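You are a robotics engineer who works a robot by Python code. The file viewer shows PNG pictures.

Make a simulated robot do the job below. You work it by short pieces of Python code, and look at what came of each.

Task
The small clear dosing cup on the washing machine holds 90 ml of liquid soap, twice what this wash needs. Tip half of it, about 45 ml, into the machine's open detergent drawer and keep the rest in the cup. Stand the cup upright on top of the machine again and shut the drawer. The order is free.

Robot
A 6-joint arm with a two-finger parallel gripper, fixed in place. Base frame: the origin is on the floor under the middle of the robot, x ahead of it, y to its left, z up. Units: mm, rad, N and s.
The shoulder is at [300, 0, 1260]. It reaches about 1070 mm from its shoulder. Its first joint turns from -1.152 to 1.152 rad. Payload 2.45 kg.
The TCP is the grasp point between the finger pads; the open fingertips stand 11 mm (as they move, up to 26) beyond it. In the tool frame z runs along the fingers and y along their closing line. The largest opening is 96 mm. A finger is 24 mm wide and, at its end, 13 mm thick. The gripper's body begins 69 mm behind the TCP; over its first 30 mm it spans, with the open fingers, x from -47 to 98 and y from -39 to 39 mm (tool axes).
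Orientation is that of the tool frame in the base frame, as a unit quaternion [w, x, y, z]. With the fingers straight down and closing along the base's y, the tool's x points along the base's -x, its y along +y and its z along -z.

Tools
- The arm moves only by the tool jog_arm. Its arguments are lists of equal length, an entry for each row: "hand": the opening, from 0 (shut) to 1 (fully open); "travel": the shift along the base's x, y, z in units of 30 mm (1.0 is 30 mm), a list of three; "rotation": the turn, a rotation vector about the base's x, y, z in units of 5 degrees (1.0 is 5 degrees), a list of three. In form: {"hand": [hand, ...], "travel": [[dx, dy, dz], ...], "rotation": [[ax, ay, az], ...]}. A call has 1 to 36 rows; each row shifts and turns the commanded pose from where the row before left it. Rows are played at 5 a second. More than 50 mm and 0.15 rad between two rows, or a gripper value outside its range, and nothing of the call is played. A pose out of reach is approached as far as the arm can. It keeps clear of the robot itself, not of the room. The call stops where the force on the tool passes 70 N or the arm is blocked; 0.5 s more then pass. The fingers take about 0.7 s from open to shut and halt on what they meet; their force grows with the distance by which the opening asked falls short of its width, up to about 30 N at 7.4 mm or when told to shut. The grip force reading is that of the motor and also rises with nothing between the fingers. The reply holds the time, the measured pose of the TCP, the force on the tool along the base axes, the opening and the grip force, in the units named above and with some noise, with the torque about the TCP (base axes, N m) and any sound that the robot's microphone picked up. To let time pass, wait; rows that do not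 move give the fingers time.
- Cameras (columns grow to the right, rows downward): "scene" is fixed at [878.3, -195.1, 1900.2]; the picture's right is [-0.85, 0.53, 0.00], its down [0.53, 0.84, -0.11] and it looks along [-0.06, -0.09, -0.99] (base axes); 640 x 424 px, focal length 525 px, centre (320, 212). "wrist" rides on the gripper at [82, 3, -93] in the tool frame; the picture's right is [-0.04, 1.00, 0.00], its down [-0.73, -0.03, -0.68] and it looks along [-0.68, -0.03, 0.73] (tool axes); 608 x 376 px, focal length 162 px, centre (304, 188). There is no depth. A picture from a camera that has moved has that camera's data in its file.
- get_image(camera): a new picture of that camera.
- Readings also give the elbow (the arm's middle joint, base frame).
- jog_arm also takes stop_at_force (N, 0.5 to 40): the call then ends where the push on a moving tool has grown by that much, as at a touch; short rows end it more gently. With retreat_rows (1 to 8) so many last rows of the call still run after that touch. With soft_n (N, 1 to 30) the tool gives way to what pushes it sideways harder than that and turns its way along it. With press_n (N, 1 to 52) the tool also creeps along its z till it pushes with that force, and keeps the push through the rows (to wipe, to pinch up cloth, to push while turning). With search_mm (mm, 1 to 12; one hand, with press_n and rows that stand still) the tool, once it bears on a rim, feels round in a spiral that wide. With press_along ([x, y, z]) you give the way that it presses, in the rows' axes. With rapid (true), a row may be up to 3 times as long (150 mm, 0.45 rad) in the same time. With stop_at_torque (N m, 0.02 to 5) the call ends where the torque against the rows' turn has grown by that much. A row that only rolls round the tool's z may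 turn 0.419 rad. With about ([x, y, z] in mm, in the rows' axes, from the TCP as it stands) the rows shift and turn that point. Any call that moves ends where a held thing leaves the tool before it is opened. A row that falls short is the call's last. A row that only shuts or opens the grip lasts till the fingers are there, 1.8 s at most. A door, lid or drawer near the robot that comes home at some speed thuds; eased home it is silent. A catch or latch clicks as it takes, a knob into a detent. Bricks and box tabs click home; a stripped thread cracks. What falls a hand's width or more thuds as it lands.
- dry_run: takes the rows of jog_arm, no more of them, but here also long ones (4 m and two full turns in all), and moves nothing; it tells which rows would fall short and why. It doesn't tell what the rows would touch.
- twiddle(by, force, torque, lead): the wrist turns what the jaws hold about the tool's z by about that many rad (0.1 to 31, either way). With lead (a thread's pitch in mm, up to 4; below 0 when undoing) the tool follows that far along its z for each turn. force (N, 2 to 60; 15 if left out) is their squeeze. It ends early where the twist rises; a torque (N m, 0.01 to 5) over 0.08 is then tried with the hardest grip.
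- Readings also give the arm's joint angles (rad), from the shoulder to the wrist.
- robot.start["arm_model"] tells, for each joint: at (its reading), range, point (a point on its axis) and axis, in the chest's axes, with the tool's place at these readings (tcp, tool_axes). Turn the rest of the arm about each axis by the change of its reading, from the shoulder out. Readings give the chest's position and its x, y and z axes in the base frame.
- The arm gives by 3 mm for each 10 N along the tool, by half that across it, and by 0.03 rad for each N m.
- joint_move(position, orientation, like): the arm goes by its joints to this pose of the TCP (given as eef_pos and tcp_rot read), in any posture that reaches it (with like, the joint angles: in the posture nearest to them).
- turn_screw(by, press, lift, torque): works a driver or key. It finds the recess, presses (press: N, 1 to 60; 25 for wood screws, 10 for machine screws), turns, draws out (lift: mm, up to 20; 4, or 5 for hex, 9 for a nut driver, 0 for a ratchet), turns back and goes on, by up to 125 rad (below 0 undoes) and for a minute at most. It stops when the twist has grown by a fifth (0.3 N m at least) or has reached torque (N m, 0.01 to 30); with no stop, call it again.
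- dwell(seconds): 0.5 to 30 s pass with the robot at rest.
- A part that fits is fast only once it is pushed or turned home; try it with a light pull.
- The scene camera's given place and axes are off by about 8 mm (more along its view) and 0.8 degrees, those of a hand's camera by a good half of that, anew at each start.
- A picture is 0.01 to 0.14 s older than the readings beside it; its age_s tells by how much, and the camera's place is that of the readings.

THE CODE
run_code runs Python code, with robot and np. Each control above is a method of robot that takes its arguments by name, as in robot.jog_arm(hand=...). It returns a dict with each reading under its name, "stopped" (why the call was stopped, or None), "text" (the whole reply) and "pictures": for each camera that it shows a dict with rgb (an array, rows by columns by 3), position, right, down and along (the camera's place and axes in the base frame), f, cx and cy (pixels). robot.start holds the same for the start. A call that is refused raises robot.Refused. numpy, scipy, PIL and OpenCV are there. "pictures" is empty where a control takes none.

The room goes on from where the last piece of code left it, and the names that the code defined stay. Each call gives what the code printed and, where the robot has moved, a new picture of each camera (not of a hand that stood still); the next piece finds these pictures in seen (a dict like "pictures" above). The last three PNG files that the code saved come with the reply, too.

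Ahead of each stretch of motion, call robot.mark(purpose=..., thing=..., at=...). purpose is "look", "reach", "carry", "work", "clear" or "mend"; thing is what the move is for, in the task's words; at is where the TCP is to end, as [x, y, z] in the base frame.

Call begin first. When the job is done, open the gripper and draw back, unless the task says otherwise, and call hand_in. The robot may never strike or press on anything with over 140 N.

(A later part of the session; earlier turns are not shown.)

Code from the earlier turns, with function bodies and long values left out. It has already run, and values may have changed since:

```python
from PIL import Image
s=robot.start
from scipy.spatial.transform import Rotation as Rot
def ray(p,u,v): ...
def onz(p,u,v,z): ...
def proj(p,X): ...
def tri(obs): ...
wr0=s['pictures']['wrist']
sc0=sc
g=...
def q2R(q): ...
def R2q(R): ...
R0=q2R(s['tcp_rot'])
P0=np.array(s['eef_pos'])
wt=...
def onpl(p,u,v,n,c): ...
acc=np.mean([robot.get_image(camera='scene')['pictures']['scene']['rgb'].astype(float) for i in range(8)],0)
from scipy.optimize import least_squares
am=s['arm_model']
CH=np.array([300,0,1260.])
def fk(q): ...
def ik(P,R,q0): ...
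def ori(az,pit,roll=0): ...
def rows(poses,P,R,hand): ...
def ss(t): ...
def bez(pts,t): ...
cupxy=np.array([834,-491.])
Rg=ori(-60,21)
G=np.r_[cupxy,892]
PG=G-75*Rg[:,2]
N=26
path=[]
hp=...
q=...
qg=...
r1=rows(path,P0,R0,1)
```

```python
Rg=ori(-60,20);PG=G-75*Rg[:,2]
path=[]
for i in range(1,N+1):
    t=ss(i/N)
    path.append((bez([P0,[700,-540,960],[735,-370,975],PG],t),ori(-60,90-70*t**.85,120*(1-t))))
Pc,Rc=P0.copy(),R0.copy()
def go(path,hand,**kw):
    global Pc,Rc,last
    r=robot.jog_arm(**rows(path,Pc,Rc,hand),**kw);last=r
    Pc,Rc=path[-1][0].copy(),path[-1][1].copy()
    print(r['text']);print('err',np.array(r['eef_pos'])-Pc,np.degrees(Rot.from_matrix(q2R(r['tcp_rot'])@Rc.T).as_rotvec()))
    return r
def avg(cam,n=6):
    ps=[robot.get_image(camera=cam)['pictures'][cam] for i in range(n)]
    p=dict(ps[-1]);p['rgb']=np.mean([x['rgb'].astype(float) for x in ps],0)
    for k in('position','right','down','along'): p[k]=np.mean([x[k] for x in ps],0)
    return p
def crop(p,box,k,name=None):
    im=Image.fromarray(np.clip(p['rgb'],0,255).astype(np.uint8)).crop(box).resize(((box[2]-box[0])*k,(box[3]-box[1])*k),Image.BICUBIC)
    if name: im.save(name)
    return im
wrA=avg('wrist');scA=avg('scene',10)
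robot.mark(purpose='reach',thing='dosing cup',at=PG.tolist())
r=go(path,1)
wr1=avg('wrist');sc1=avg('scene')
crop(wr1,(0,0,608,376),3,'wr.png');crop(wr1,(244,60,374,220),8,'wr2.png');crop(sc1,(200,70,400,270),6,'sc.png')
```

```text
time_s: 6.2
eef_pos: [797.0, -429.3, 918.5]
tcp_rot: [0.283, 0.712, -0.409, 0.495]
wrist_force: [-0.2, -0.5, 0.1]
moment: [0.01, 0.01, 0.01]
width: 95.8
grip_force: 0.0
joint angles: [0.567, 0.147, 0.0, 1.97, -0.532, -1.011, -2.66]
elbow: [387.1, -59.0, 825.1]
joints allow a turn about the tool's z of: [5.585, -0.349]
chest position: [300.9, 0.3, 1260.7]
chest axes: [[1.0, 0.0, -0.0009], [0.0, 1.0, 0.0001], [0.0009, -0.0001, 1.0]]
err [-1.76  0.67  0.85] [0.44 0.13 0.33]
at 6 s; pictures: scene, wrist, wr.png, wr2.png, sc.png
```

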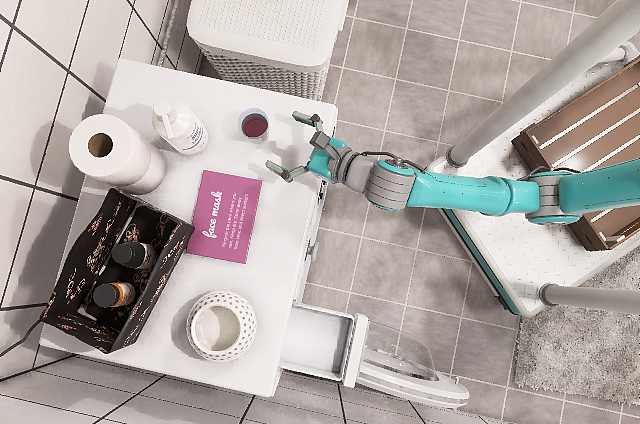

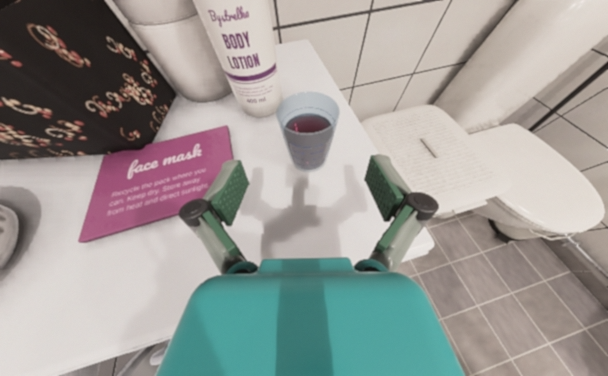

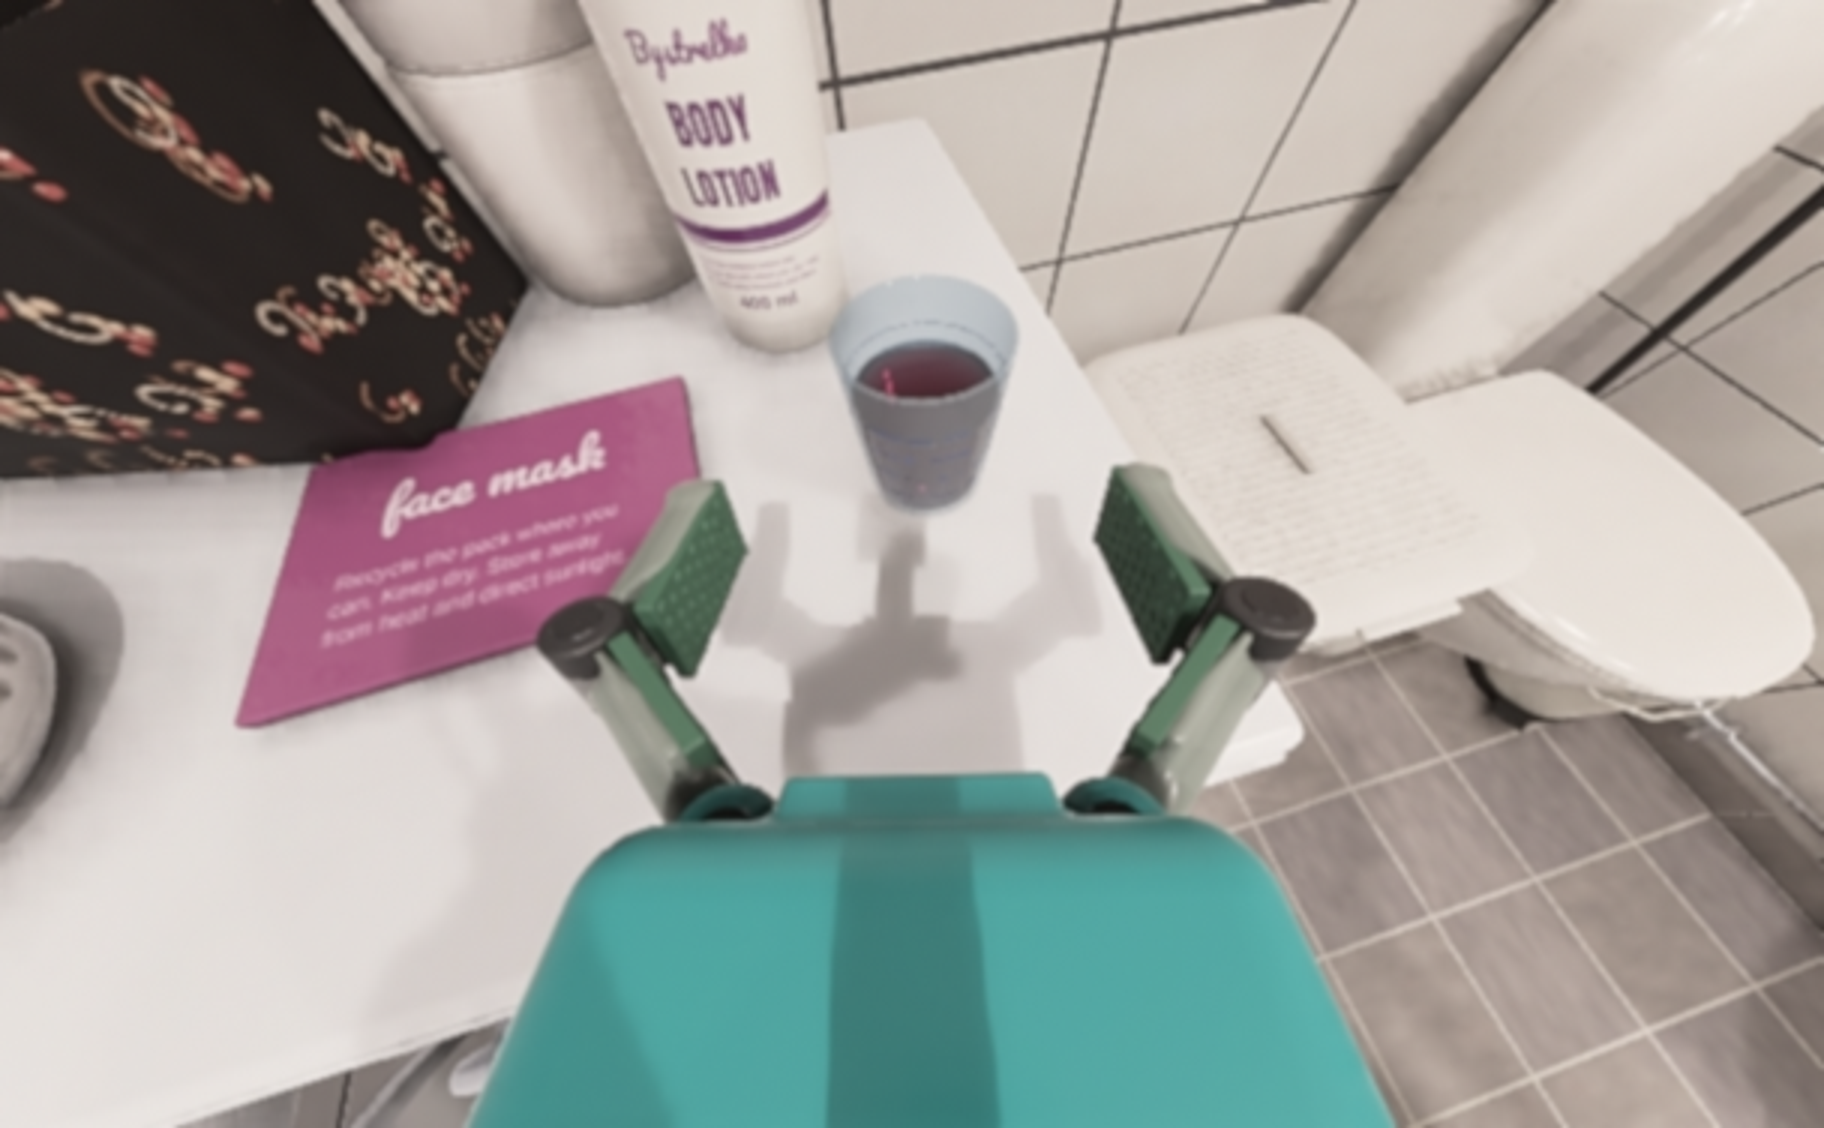

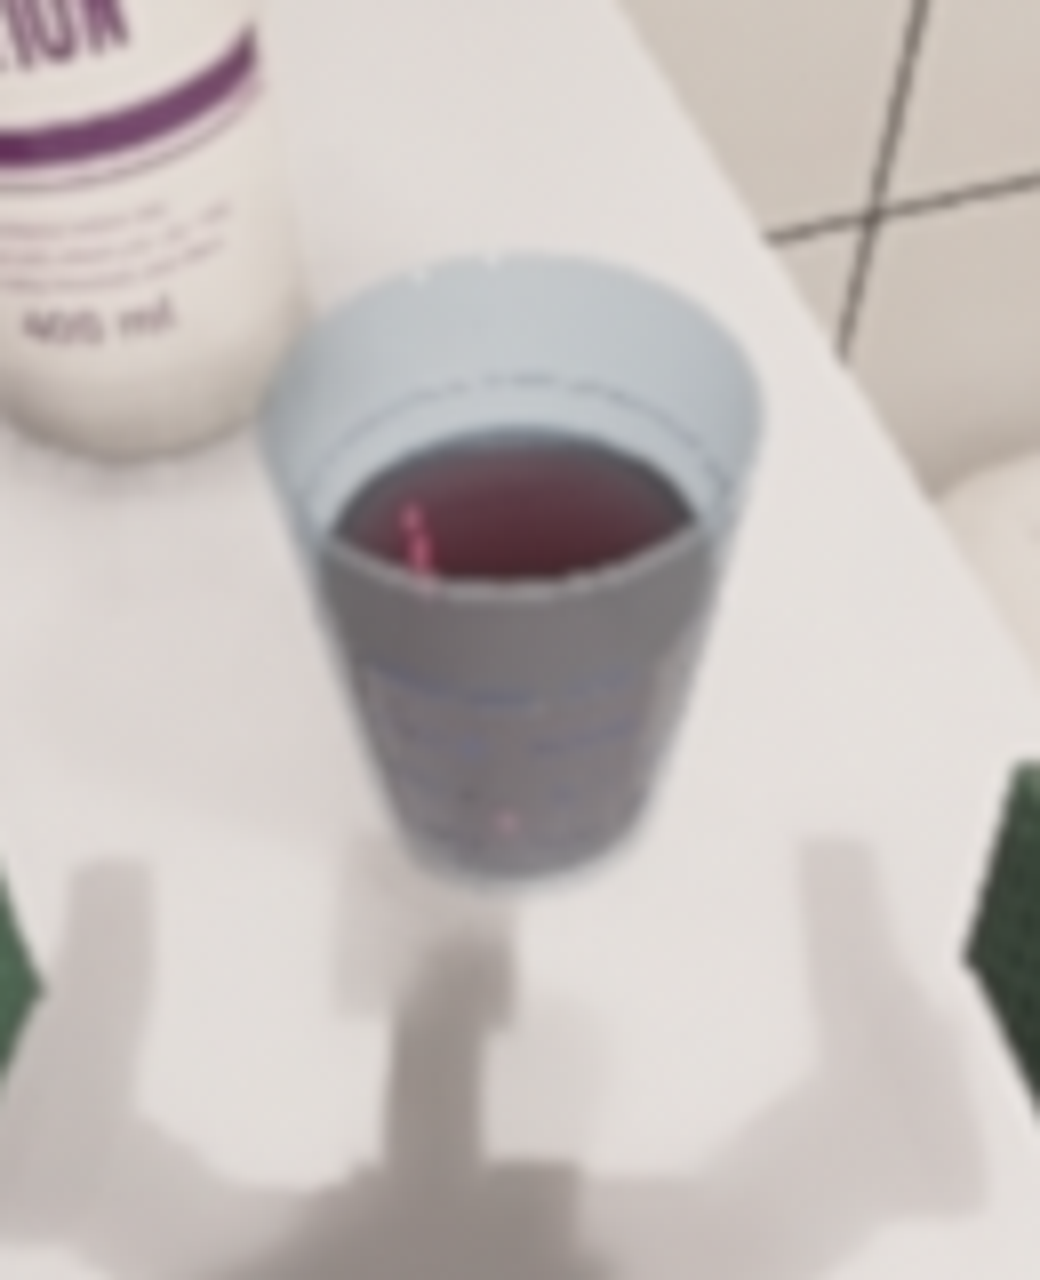

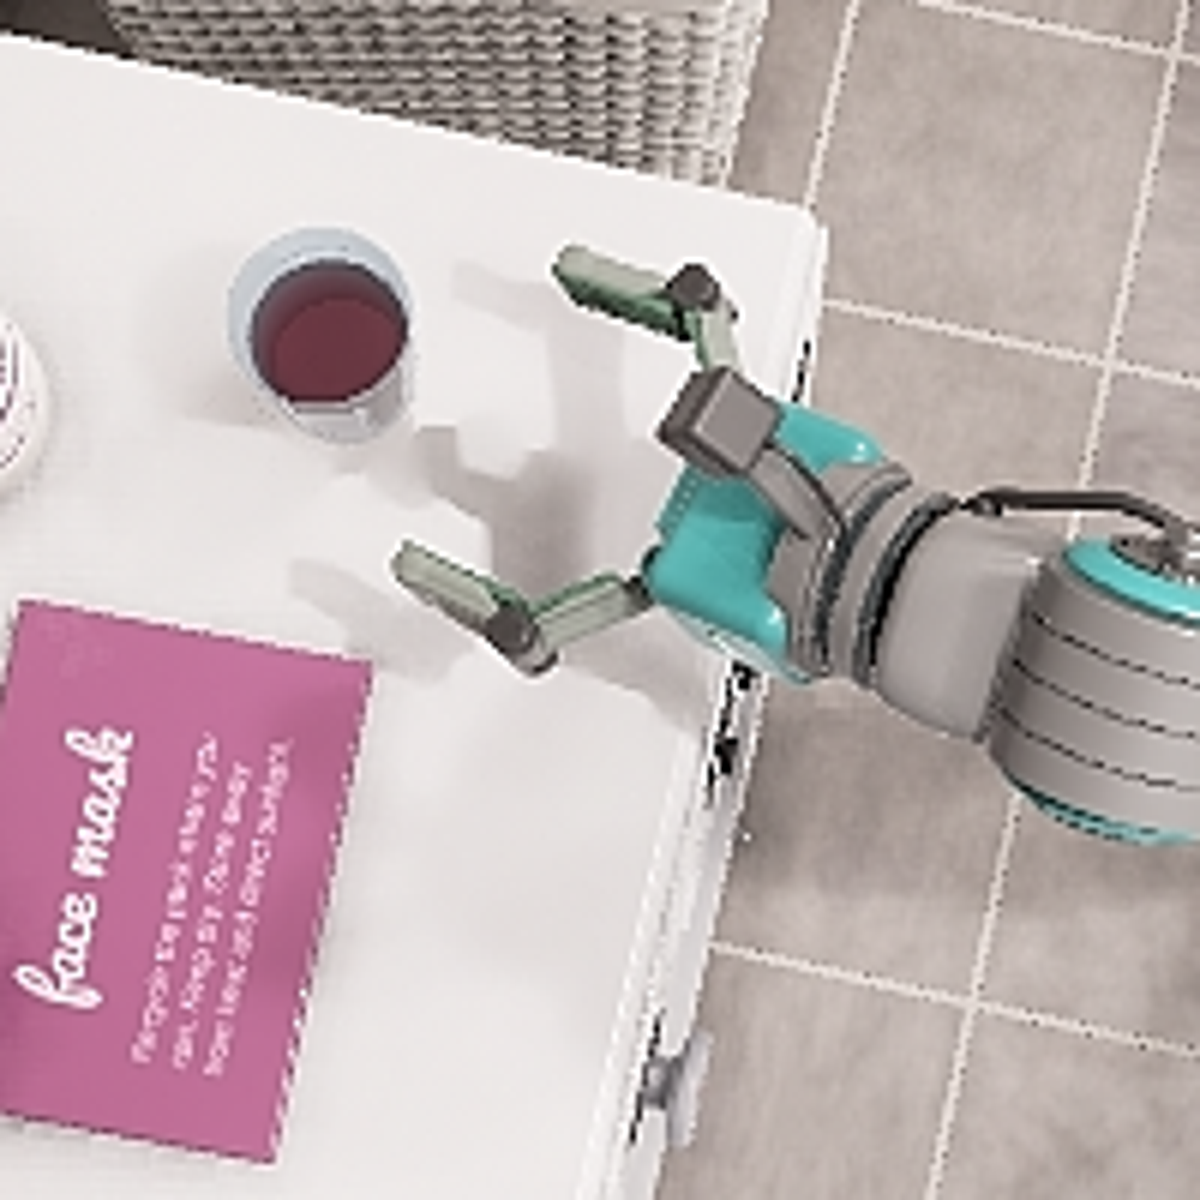

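```python
def pose_of(p):  # tool pose from the wrist camera's data
    C=np.c_[p['right'],p['down'],p['along']];R=C@Cw.T
    return np.array(p['position'])-R@pw,R
P1=np.array(r['eef_pos']);R1=q2R(r['tcp_rot'])
Cw=(R1.T@np.c_[wr1['right'],wr1['down'],wr1['along']]+R0.T@np.c_[wrA['right'],wrA['down'],wrA['along']])/2
Cw=Rot.from_matrix(Cw).as_matrix()
print(R1.T@(wr1['position']-P1),R0.T@(wrA['position']-P0),wr1['position'],wr1['f'])
pw=np.array([82.3,3.5,-92.8])
def adj(p,d):
    C=np.c_[p['right'],p['down'],p['along']];C2=C@Rot.from_rotvec(np.radians(d[3:6])).as_matrix()
    o=dict(p);o.update(position=np.array(p['position'])+C@d[:3],right=C2[:,0],down=C2[:,1],along=C2[:,2]);return o
wtool=dict(position=pw,right=Cw[:,0],down=Cw[:,1],along=Cw[:,2],f=wr1['f'],cx=304,cy=188)
def circ(c,z,rad,n=360):
    a=np.linspace(0,2*np.pi,n+1);return np.c_[c[0]+rad*np.cos(a),c[1]+rad*np.sin(a),np.full(n+1,z)]
def dcurve(uv,pts):
    a=uv[:-1];b=uv[1:];d=b-a;out=[]
    for p in pts:
        t=np.clip(((p-a)*d).sum(1)/(d*d).sum(1),0,1);e=p-(a+t[:,None]*d);i=np.argmin((e*e).sum(1))
        out.append((d[i,0]*e[i,1]-d[i,1]*e[i,0])/np.linalg.norm(d[i]))
    return np.array(out)
c8=lambda L:np.array(L)/8+[244,60]
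rim1=c8([(520,250),(262,415),(765,412),(640,272),(400,277),(305,332),(730,332),(500,599),(400,583),(620,574)])
base1=c8([(510,892),(430,870),(600,872)]);liq1=c8([(520,432),(335,535),(695,518),(400,465),(640,462)])
c6=lambda L:np.array(L)/6+[200,70]
rimS=c6([(320,226),(227,315),(414,315),(255,250),(385,250),(320,407),(370,393)]);baseS=c6([(345,444),(395,420),(310,432)]);liqS=c6([(328,260),(250,335),(408,330),(275,280),(385,280)])
c7=lambda L:np.array(L)/7+[330,190]
rim0=c7([(720,580),(600,525),(690,545),(680,622),(520,535)]);base0=c7([(300,160),(240,185),(222,220)])
feats=[('mFR',[(0,262,180.3),(1,431,239.3)],[875,-400,853]),('mFL',[(0,246,263.7),(1,467.1,268.6),(2,236/3,724/3)],[990,-276,853]),
('mBR',[(0,203.3,170.2),(2,683/3,377/3)],[960,-480,853]),('BR',[(0,119.3,59),(2,925/3,117/3)],[995,-780,850]),('FL',[(0,271,396.7),(1,544.6,278.6)],[1085,-30,850]),
('k',[(0,200+130/6,70+730/6),(2,604/3,468/3)],[935,-430,853]),('f',[(0,200+97/6,70+1000/6),(2,388/3,532/3)],[1000,-370,853])]
Pt1,Rt1=pose_of(wr1)
def res(x):
    ds,dw=x[:6],x[6:12];cams=[adj(scA,ds),adj(wrA,dw),adj(wr1,dw)];wtl=adj(wtool,dw)
    cx_,cy_,z0,zt,Rt,Rb,zl,Rl,kx,ky,kz,zm=x[12:24];o=[ds[:3]/[6,6,10],ds[3:]/.6,dw[:3]/3.5,dw[3:]/.35]
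    for i,(n,ob,_) in enumerate(feats):
        X=x[24+3*i:27+3*i]
        for c,u,v in ob:o.append((proj(cams[c],X)-[u,v])/.7)
        o.append([(X[2]-(z0 if n in('BR','FL') else z0+zm))/1.5])
    o.append([(zm-4)/2])
    for sg,uw,us in((-1,(580,622),(508,627)),(1,(1270,606),(693,283))):
        K=np.array([kx,sg*ky,kz]);o.append((proj(wtl,K)-np.array(uw)/3)/1.);o.append((proj(cams[0],Pt1+Rt1@K)-c6([us])[0])/.5)
    for K,uw in(((12,-48,11),(720,482)),((-12,-48,11),(746,548)),((12,48,11),(1115,468)),((-12,48,11),(1095,540))):
        o.append((proj(wtl,K)-np.array(uw)/3)/1.5)
    c=(cx_,cy_)
    for cam,z,rad,pts,sg in((2,zt,Rt,rim1,.5),(2,z0,Rb,base1,.6),(2,zl,Rl,liq1,.5),(0,zt,Rt,rimS,.5),(0,z0,Rb,baseS,.7),(0,zl,Rl,liqS,.5),(1,zt,Rt,rim0,1.),(1,z0,Rb,base0,1.)):
        o.append(dcurve(proj(cams[cam],circ(c,z,rad)),pts)/sg)
    return np.concatenate(o)
x0=np.r_[np.zeros(12),834,-491,850,922,29,23,897,26,17,65,-30,4,np.ravel([f[2] for f in feats])]
sol=least_squares(res,x0,loss='soft_l1');x=sol.x;sd=np.sqrt(np.diag(np.linalg.inv(sol.jac.T@sol.jac)))
print('ds',x[:6],'dw',x[6:12]);print('cup',x[12:24]);print(sd[:24]);print(x[24:].reshape(-1,3));print(res(x).round(1))
DS,DW=x[:6].copy(),x[6:12].copy()
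```

```text
[ 81.76   2.77 -94.16] [ 83.19   5.29 -92.52] [ 764.3 -379.3 1028. ] 161.5
ds [ 0.6   0.24 12.2   0.06  0.35  0.32] dw [-1.66  3.46  5.1  -0.47 -0.13  0.02]
cup [ 830.89 -492.53  848.8   918.37   29.44   23.06  894.54   25.61   11.6
   60.68  -35.33    5.59]
[5.17 4.88 8.5  0.29 0.3  0.24 0.46 0.73 1.66 0.22 0.13 0.21 0.62 0.83
 1.6  1.17 0.28 0.8  1.33 0.52 1.44 0.87 1.45 1.56]
[[ 875.01 -403.43  853.3 ]
 [ 989.37 -280.06  854.93]
 [ 962.9  -483.47  854.03]
 [ 988.27 -775.95  848.43]
 [1082.54  -37.94  847.53]
 [ 955.75 -424.3   854.7 ]
 [1011.13 -355.78  856.12]]
[ 0.1  0.   1.2  0.1  0.6  0.5 -0.5  1.   1.5 -1.3 -0.4  0.1  0.1 -0.2
  0.1  0.4 -0.7 -0.5 -0.3 -0.5  0.3  0.1  0.8  0.4  0.1 -0.2 -0.2 -0.1
 -0.2  0.3 -0.4 -0.6 -0.2 -0.2  0.2 -0.1  0.   0.9 -0.8  0.3  1.7  0.5
 -0.4  0.2 -0.5  0.3  0.3  0.4  1.2  0.8 -0.1  0.5  0.2 -0.  -0.1 -0.2
 -0.5 -0.4  0.6 -1.2  0.6  0.3 -0.2 -1.1 -0.5 -0.3  0.4  0.1 -0.  -0.1
 -0.9  0.2 -0.3  0.4  0.3 -1.  -0.4  0.2 -0.1  0.1 -0.5  0.2 -0.3  0.3
 -0.1 -0.   0.1  0.6  0.1 -0.3 -0.1  0.8  0.2  0.1 -0.1 -0.  -0.1  0.3
  0.3  0.1  0.7 -0.1  0.6 -0.2 -0.5  0.6 -0.6]
at 6 s; pictures: none, as the robot has not moved
```

```python
print(Pt1,Pc,np.degrees(Rot.from_matrix(Rt1@Rc.T).as_rotvec()))
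Pc,Rc=Pt1.copy(),Rt1.copy()
G=np.array([830.9,-492.5,887.5])
path=[(Pc+(G-Pc)*ss(i/9),Rc) for i in range(1,10)]
hand=list(np.linspace(1,.72,9))
path+=[(G,Rc)]*5;hand+=[.64,.57,.52,.52,.52]
robot.mark(purpose='reach',thing='dosing cup',at=G.tolist())
r=go(path,hand,stop_at_force=None) if False else go(path,hand)
wr2=avg('wrist',8);print(pose_of(wr2)[0])
crop(wr2,(224,90,384,250),8,'wr2.png')
```

```text
[ 796.91 -427.91  918.59] [ 798.76 -429.97  917.65] [0.34 0.08 0.23]
time_s: 9.8
eef_pos: [831.7, -494.1, 887.9]
tcp_rot: [0.286, 0.71, -0.408, 0.498]
wrist_force: [-0.1, 0.0, -0.2]
mean force: [0.22, -0.04, 0.08]
moment: [0.0, 0.0, -0.02]
width: 54.4
grip_force: 13.8
joint angles: [0.634, 0.253, 0.0, 1.738, -0.517, -0.867, -2.641]
elbow: [423.6, -88.0, 839.0]
joints allow a turn about the tool's z of: [5.585, -0.349]
chest position: [300.9, 0.3, 1260.6]
chest axes: [[1.0, 0.0, -0.0009], [0.0, 1.0, 0.0002], [0.0009, -0.0002, 1.0]]
err [ 0.8 -1.6  0.4] [-0.41 -0.13  0.01]
[ 830.3  -491.34  885.78]
at 10 s; pictures: scene, wrist, wr2.png
```

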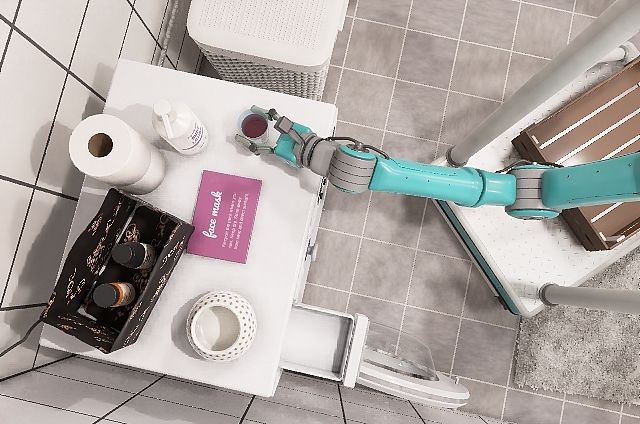

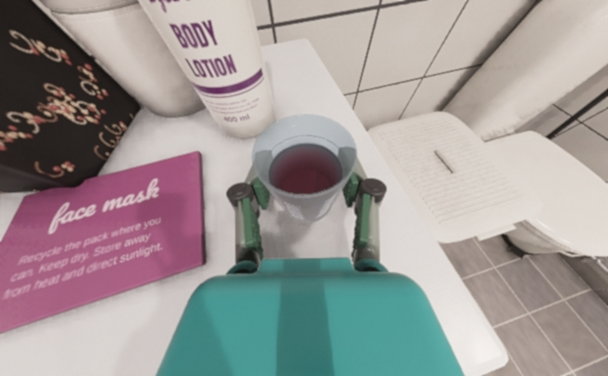

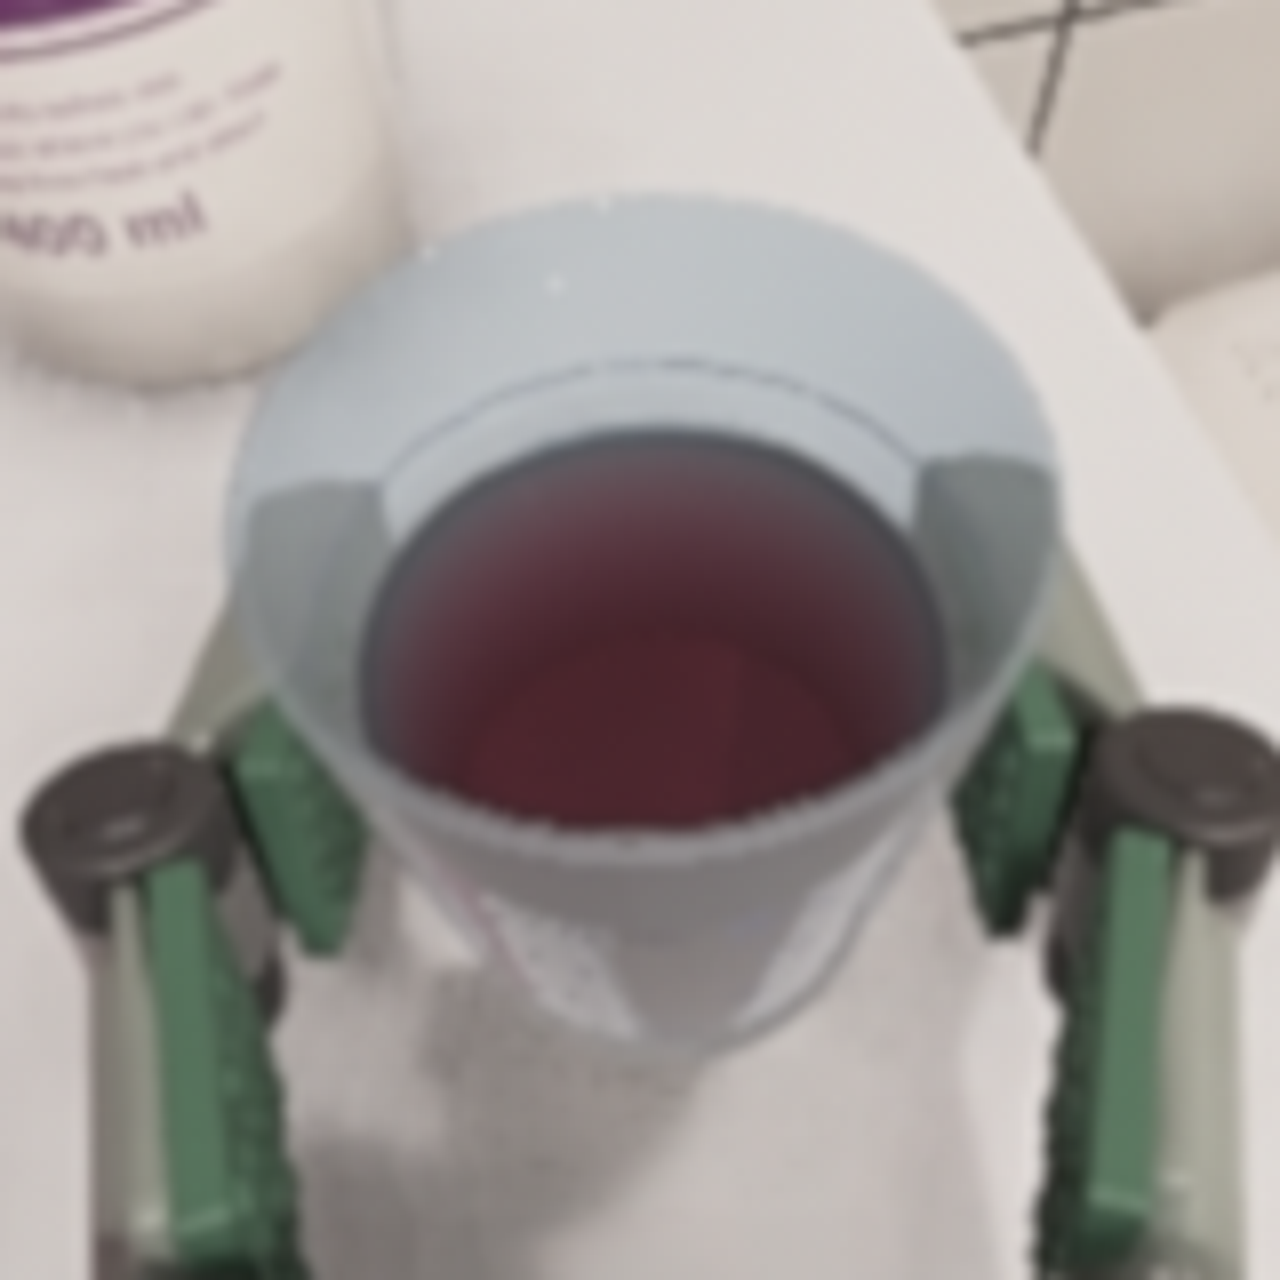

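```python
from scipy.ndimage import map_coordinates,gaussian_filter1d
from PIL import ImageDraw
def edge_pts(img,uv,w=2.5,sign=0,ch=None):
    # sub-pixel edge along the normals of polyline uv
    t=np.gradient(uv,axis=0);n=np.c_[t[:,1],-t[:,0]];n/=np.linalg.norm(n,axis=1)[:,None]
    ss_=np.arange(-w-1,w+1.01,.1);out=[];st=[]
    for p,nn in zip(uv,n):
        q=p+ss_[:,None]*nn-.5
        pr=np.stack([map_coordinates(img[...,c],[q[:,1],q[:,0]],order=3,prefilter=False) for c in range(3)],1)
        g=np.gradient(pr,axis=0)*10
        m=np.linalg.norm(g,axis=1) if ch is None else g@np.array(ch,float)*(sign if sign else 1)
        m=m[10:-10];i=np.argmax(m);out.append(p+ss_[10+i]*nn);st.append(m[i]*(0<i<len(m)-1))
    return np.array(out),np.array(st)
def overlay(p,box,k,curves,name,pts=(),gain=None):
    q=dict(p)
    if gain: q['rgb']=(p['rgb']-gain[0])*gain[1]
    im=crop(q,box,k);d=ImageDraw.Draw(im)
    for uv,col in curves:
        for a in ((uv-box[:2])*k)[::3]: d.ellipse([a[0]-1,a[1]-1,a[0]+1,a[1]+1],fill=col)
    for uv in pts:
        for a in (uv-box[:2])*k: d.ellipse([a[0]-2,a[1]-2,a[0]+2,a[1]+2],fill='yellow')
    im.save(name)
c=x[12:14];z0,zt,Rt,Rb,zl,Rl=x[14:20]
for p,box,k,nm in((wr1,(264,80,352,180),12,'a.png'),(wr2,(240,105,370,235),9,'b.png'),(wrA,(350,200,445,290),12,'c.png')):
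    cam=adj(p,DW)
    overlay(p,box,k,[(proj(cam,circ(c,zt,Rt)),'red'),(proj(cam,circ(c,z0,Rb)),'blue'),(proj(cam,circ(c,zl,Rl)),'lime')],nm,gain=(40,1.3))
```

```text
at 10 s; pictures: a.png, b.png, c.png
```

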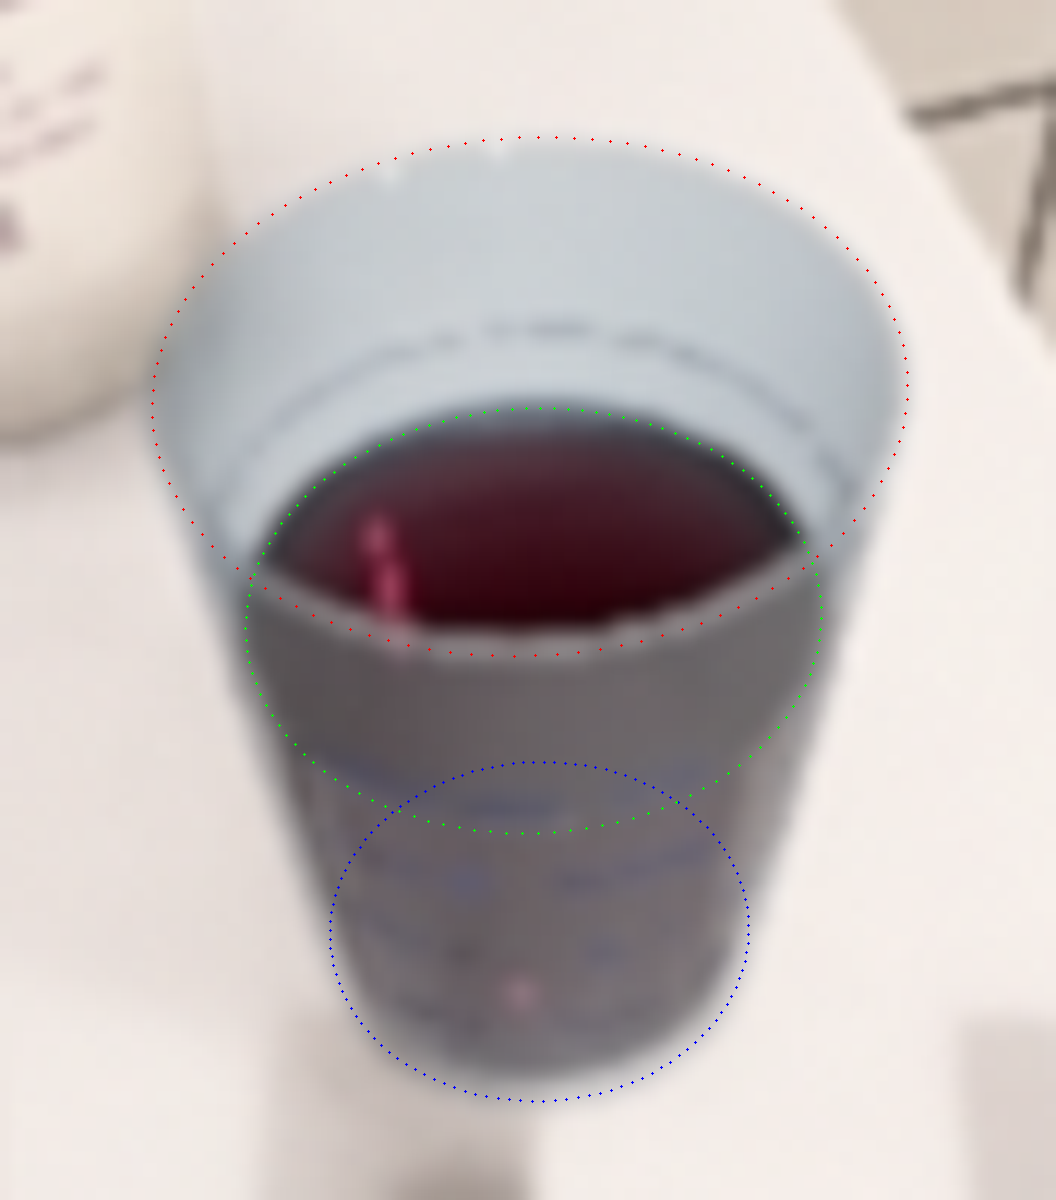

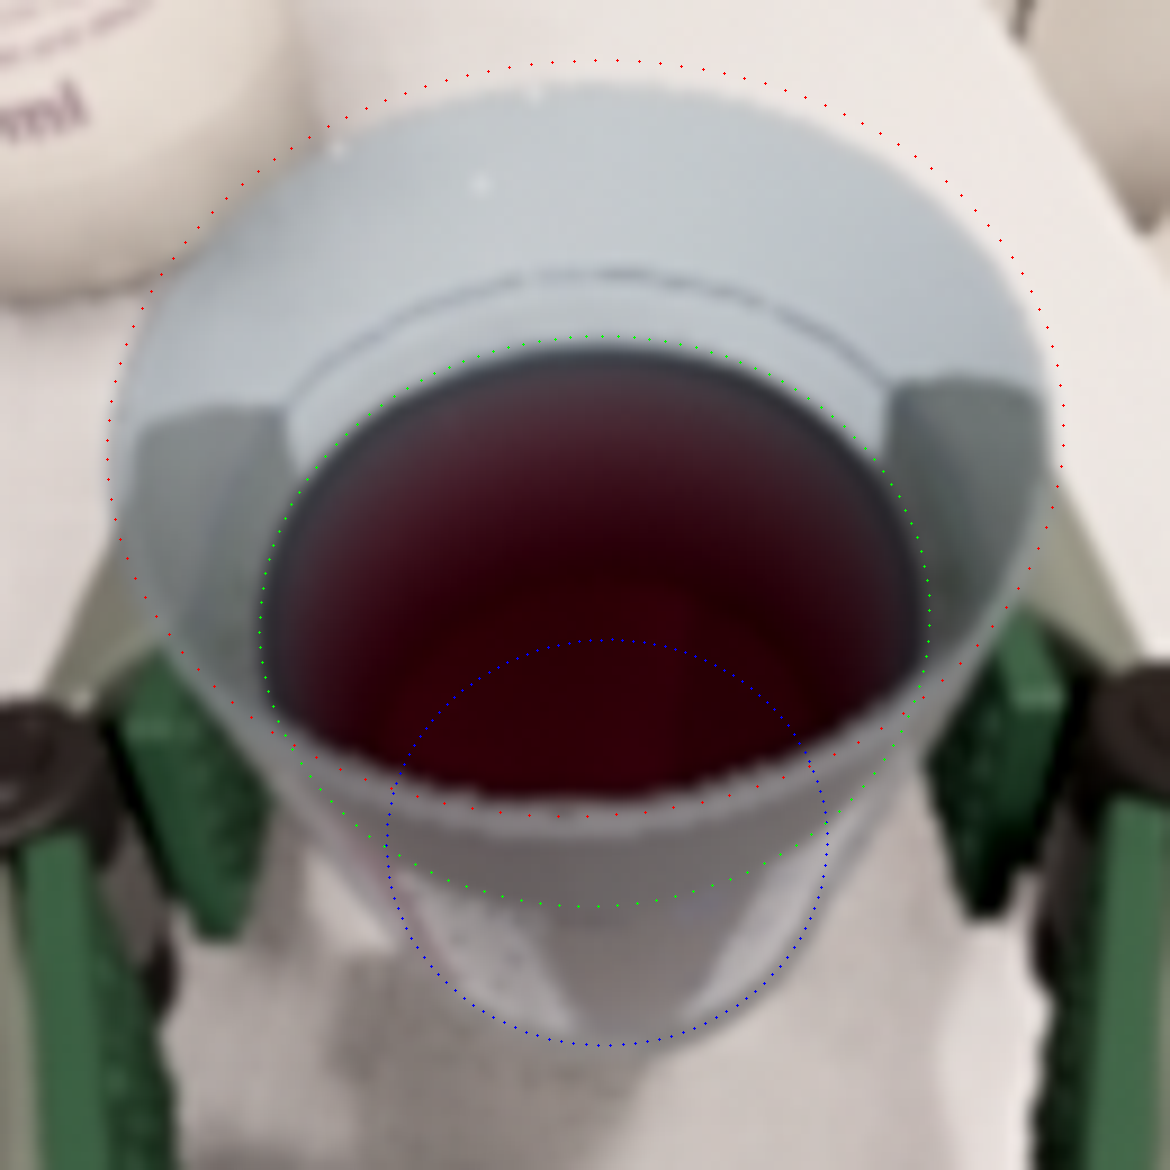

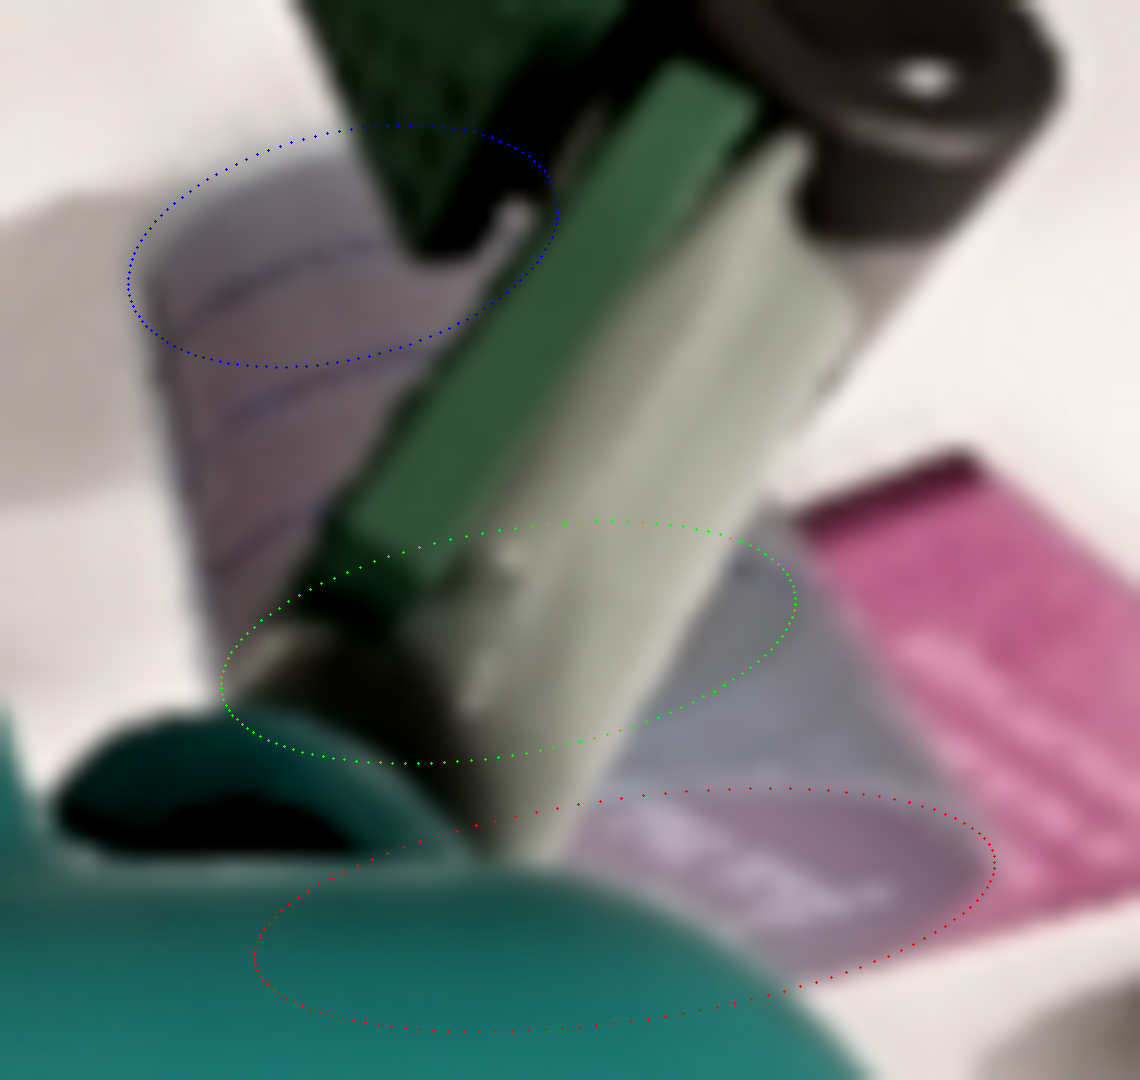

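```python
def arc(c,z,rad,a0,a1,n,az):
    a=np.radians(az+np.linspace(a0,a1,n));return np.c_[c[0]+rad*np.cos(a),c[1]+rad*np.sin(a),np.full(n,z)]
def sil(cam,c,z0,zt,Rb,Rt,side,f0,f1,n):
    o=np.array(cam['position']);d=o[:2]-c;D=np.linalg.norm(d);k=(Rt-Rb)/(zt-z0);Ro=Rb+k*(o[2]-z0)
    a=np.arctan2(d[1],d[0])+side*np.arccos(Ro/D);f=np.linspace(f0,f1,n);rr=Rb+(Rt-Rb)*f
    return np.c_[c[0]+rr*np.cos(a),c[1]+rr*np.sin(a),z0+(zt-z0)*f]
pics=[wrA,wr1,wr2]
def curves(m,cams,full=False):
    c=m[:2];z0,zt,Rt,Rb,t,zl,Rl=m[2:9];L=[]
    def A(i,z,rad,a0,a1,n,az=-60): L.append((i,proj(cams[i],circ(c,z,rad,180) if full else arc(c,z,rad,a0,a1,n,az))))
    def S(i,side,f0,f1,n): L.append((i,proj(cams[i],sil(cams[i],c,z0,zt,Rb,Rt,side,*((-.2,1.2,2) if full else (f0,f1,n))))))
    A(1,zt,Rt,-110,30,20);A(1,zt,Rt,70,110,6);A(1,zt,Rt-t,140,220,12);A(1,zl,Rl,-55,55,14);A(1,z0,Rb,120,240,12);S(1,1,.1,.85,12);S(1,-1,.1,.85,12)
    A(2,zt,Rt,-85,35,20);A(2,zt,Rt,70,95,6);A(2,zt,Rt-t,140,220,14);A(2,zl,Rl,-95,95,24);A(2,z0,Rb,190,235,6)
    A(0,z0,Rb,150,215,6,-25);S(0,-1,.1,.5,8);S(0,1,.72,.95,5)
    return L
def cams_of(y): return [adj(adj(p,y[9:15]),y[15+6*i:21+6*i]) for i,p in enumerate(pics)]
y=np.r_[x[12:14],z0,zt,Rt,Rb,1.5,zl,Rl,DW,np.zeros(18)]
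y[15+12:15+15]=[0,-1.2,-1.5]
fe=[('mFR',[(3,262,180.3),(0,431,239.3),(2,205,264)],[875,-400,853]),('mFL',[(3,246,263.7),(0,467.1,268.6),(1,236/3,724/3)],[990,-276,853]),
('mBR',[(3,203.3,170.2),(1,683/3,377/3),(2,200.3,151)],[960,-480,853]),('BR',[(3,119.3,59),(1,925/3,117/3),(2,307,38.5)],[995,-780,850]),('FL',[(3,271,396.7),(0,544.6,278.6)],[1085,-30,850]),
('k',[(3,200+130/6,70+730/6),(1,604/3,468/3)],[935,-430,853]),('f',[(3,200+97/6,70+1000/6),(1,388/3,532/3)],[1000,-370,853])]
y=np.r_[y,DS,x[20:24],x[24:]]
def res2(y,E,parts=False):
    cams=cams_of(y);cs=adj(scA,y[33:39]);cams.append(cs);wtl=adj(wtool,y[9:15]);kx,ky,kz,zm=y[39:43];z0=y[2]
    o=[y[9:12]/3.5,y[12:15]/.35,y[33:36]/[6,6,10],y[36:39]/.6,(y[15:33].reshape(3,6)/[.7,.7,.7,.2,.2,.2]).ravel(),[(zm-4)/2]]
    for i,(n,ob,_) in enumerate(fe):
        X=y[43+3*i:46+3*i]
        for c_,u,v in ob:o.append((proj(cams[c_],X)-[u,v])/.7)
        o.append([(X[2]-(z0 if n in('BR','FL') else z0+zm))/1.5])
    for sg,uw,us in((-1,(580,622),(508,627)),(1,(1270,606),(693,283))):
        K=np.array([kx,sg*ky,kz]);o.append((proj(wtl,K)-np.array(uw)/3)/1.);o.append((proj(cs,Pt1+Rt1@K)-c6([us])[0])/.5)
    for K,uw in(((12,-48,11),(720,482)),((-12,-48,11),(746,548)),((12,48,11),(1115,468)),((-12,48,11),(1095,540))):
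        o.append((proj(wtl,K)-np.array(uw)/3)/1.5)
    for z,rad,pts in((y[3],y[4],rimS),(y[7],y[8],liqS)): o.append(dcurve(proj(cs,circ(y[:2],z,rad,90)),pts)/.5)
    e=[dcurve(uv,pts) if len(pts) else np.zeros(0) for (i,uv),pts in zip(curves(y,cams,True),E)]
    if parts: return e
    return np.concatenate(o+[a/.4 for a in e])
for it in range(3):
    E=[]
    for i,uv in curves(y,cams_of(y)):
        p,st=edge_pts(pics[i]['rgb'],uv,2.2 if it==0 else 1.3);E.append(p[st>3])
    sol=least_squares(res2,y,args=(E,),loss='soft_l1',max_nfev=12);y=sol.x
    print(y[:9],y[9:15])
sd=np.sqrt(np.diag(np.linalg.inv(sol.jac.T@sol.jac)));print(sd[:15]);print(y[15:43])
print([(len(e),round(float(e.mean()),2),round(float(e.std()),2)) for e in res2(y,E,True) if len(e)])
cams=cams_of(y);CU=curves(y,cams,True)
for j,box,k,nm in((1,(264,80,352,180),12,'a.png'),(2,(240,105,370,235),9,'b.png'),(0,(350,200,445,290),12,'c.png')):
    overlay(pics[j],box,k,[(uv,'red') for i,uv in CU if i==j],nm,[e for (i,uv),e in zip(CU,E) if i==j],gain=(40,1.3))
```

```text
[ 831.22 -493.39  848.71  916.04   29.8    23.1     1.73  893.47   25.59] [-1.47  4.55  5.84 -0.01 -0.16  0.06]
[ 831.65 -494.09  848.27  915.36   29.97   23.4     1.74  892.64   25.75] [-1.27  4.34  6.03 -0.03 -0.24  0.07]
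[ 831.76 -494.23  848.41  915.42   29.99   23.43    1.79  892.71   25.76] [-1.26  4.15  6.02 -0.06 -0.24  0.04]
[0.74 0.88 1.74 1.43 0.24 0.32 0.25 1.51 0.27 0.49 0.83 1.45 0.23 0.17
 0.2 ]
[ -0.03   0.48  -0.03  -0.25   0.08   0.08   0.05   1.33  -0.38  -0.11
  -0.02   0.07   0.35  -0.64   0.72   0.25  -0.05  -0.06  -0.16   1.58
   6.44   0.1    0.37   0.33  10.34  61.2  -34.16   4.78]
[(19, -0.02, 0.11), (6, 0.62, 0.25), (12, -0.03, 0.09), (14, -0.18, 0.15), (11, -0.2, 0.46), (12, 0.13, 0.35), (12, 0.41, 0.43), (20, -0.06, 0.15), (5, 0.08, 0.12), (14, -0.01, 0.27), (24, 0.08, 0.19), (4, 0.99, 0.07), (2, 0.78, 0.28), (2, 0.42, 0.34), (2, 0.01, 0.26)]
at 10 s; pictures: a.png, b.png, c.png
```

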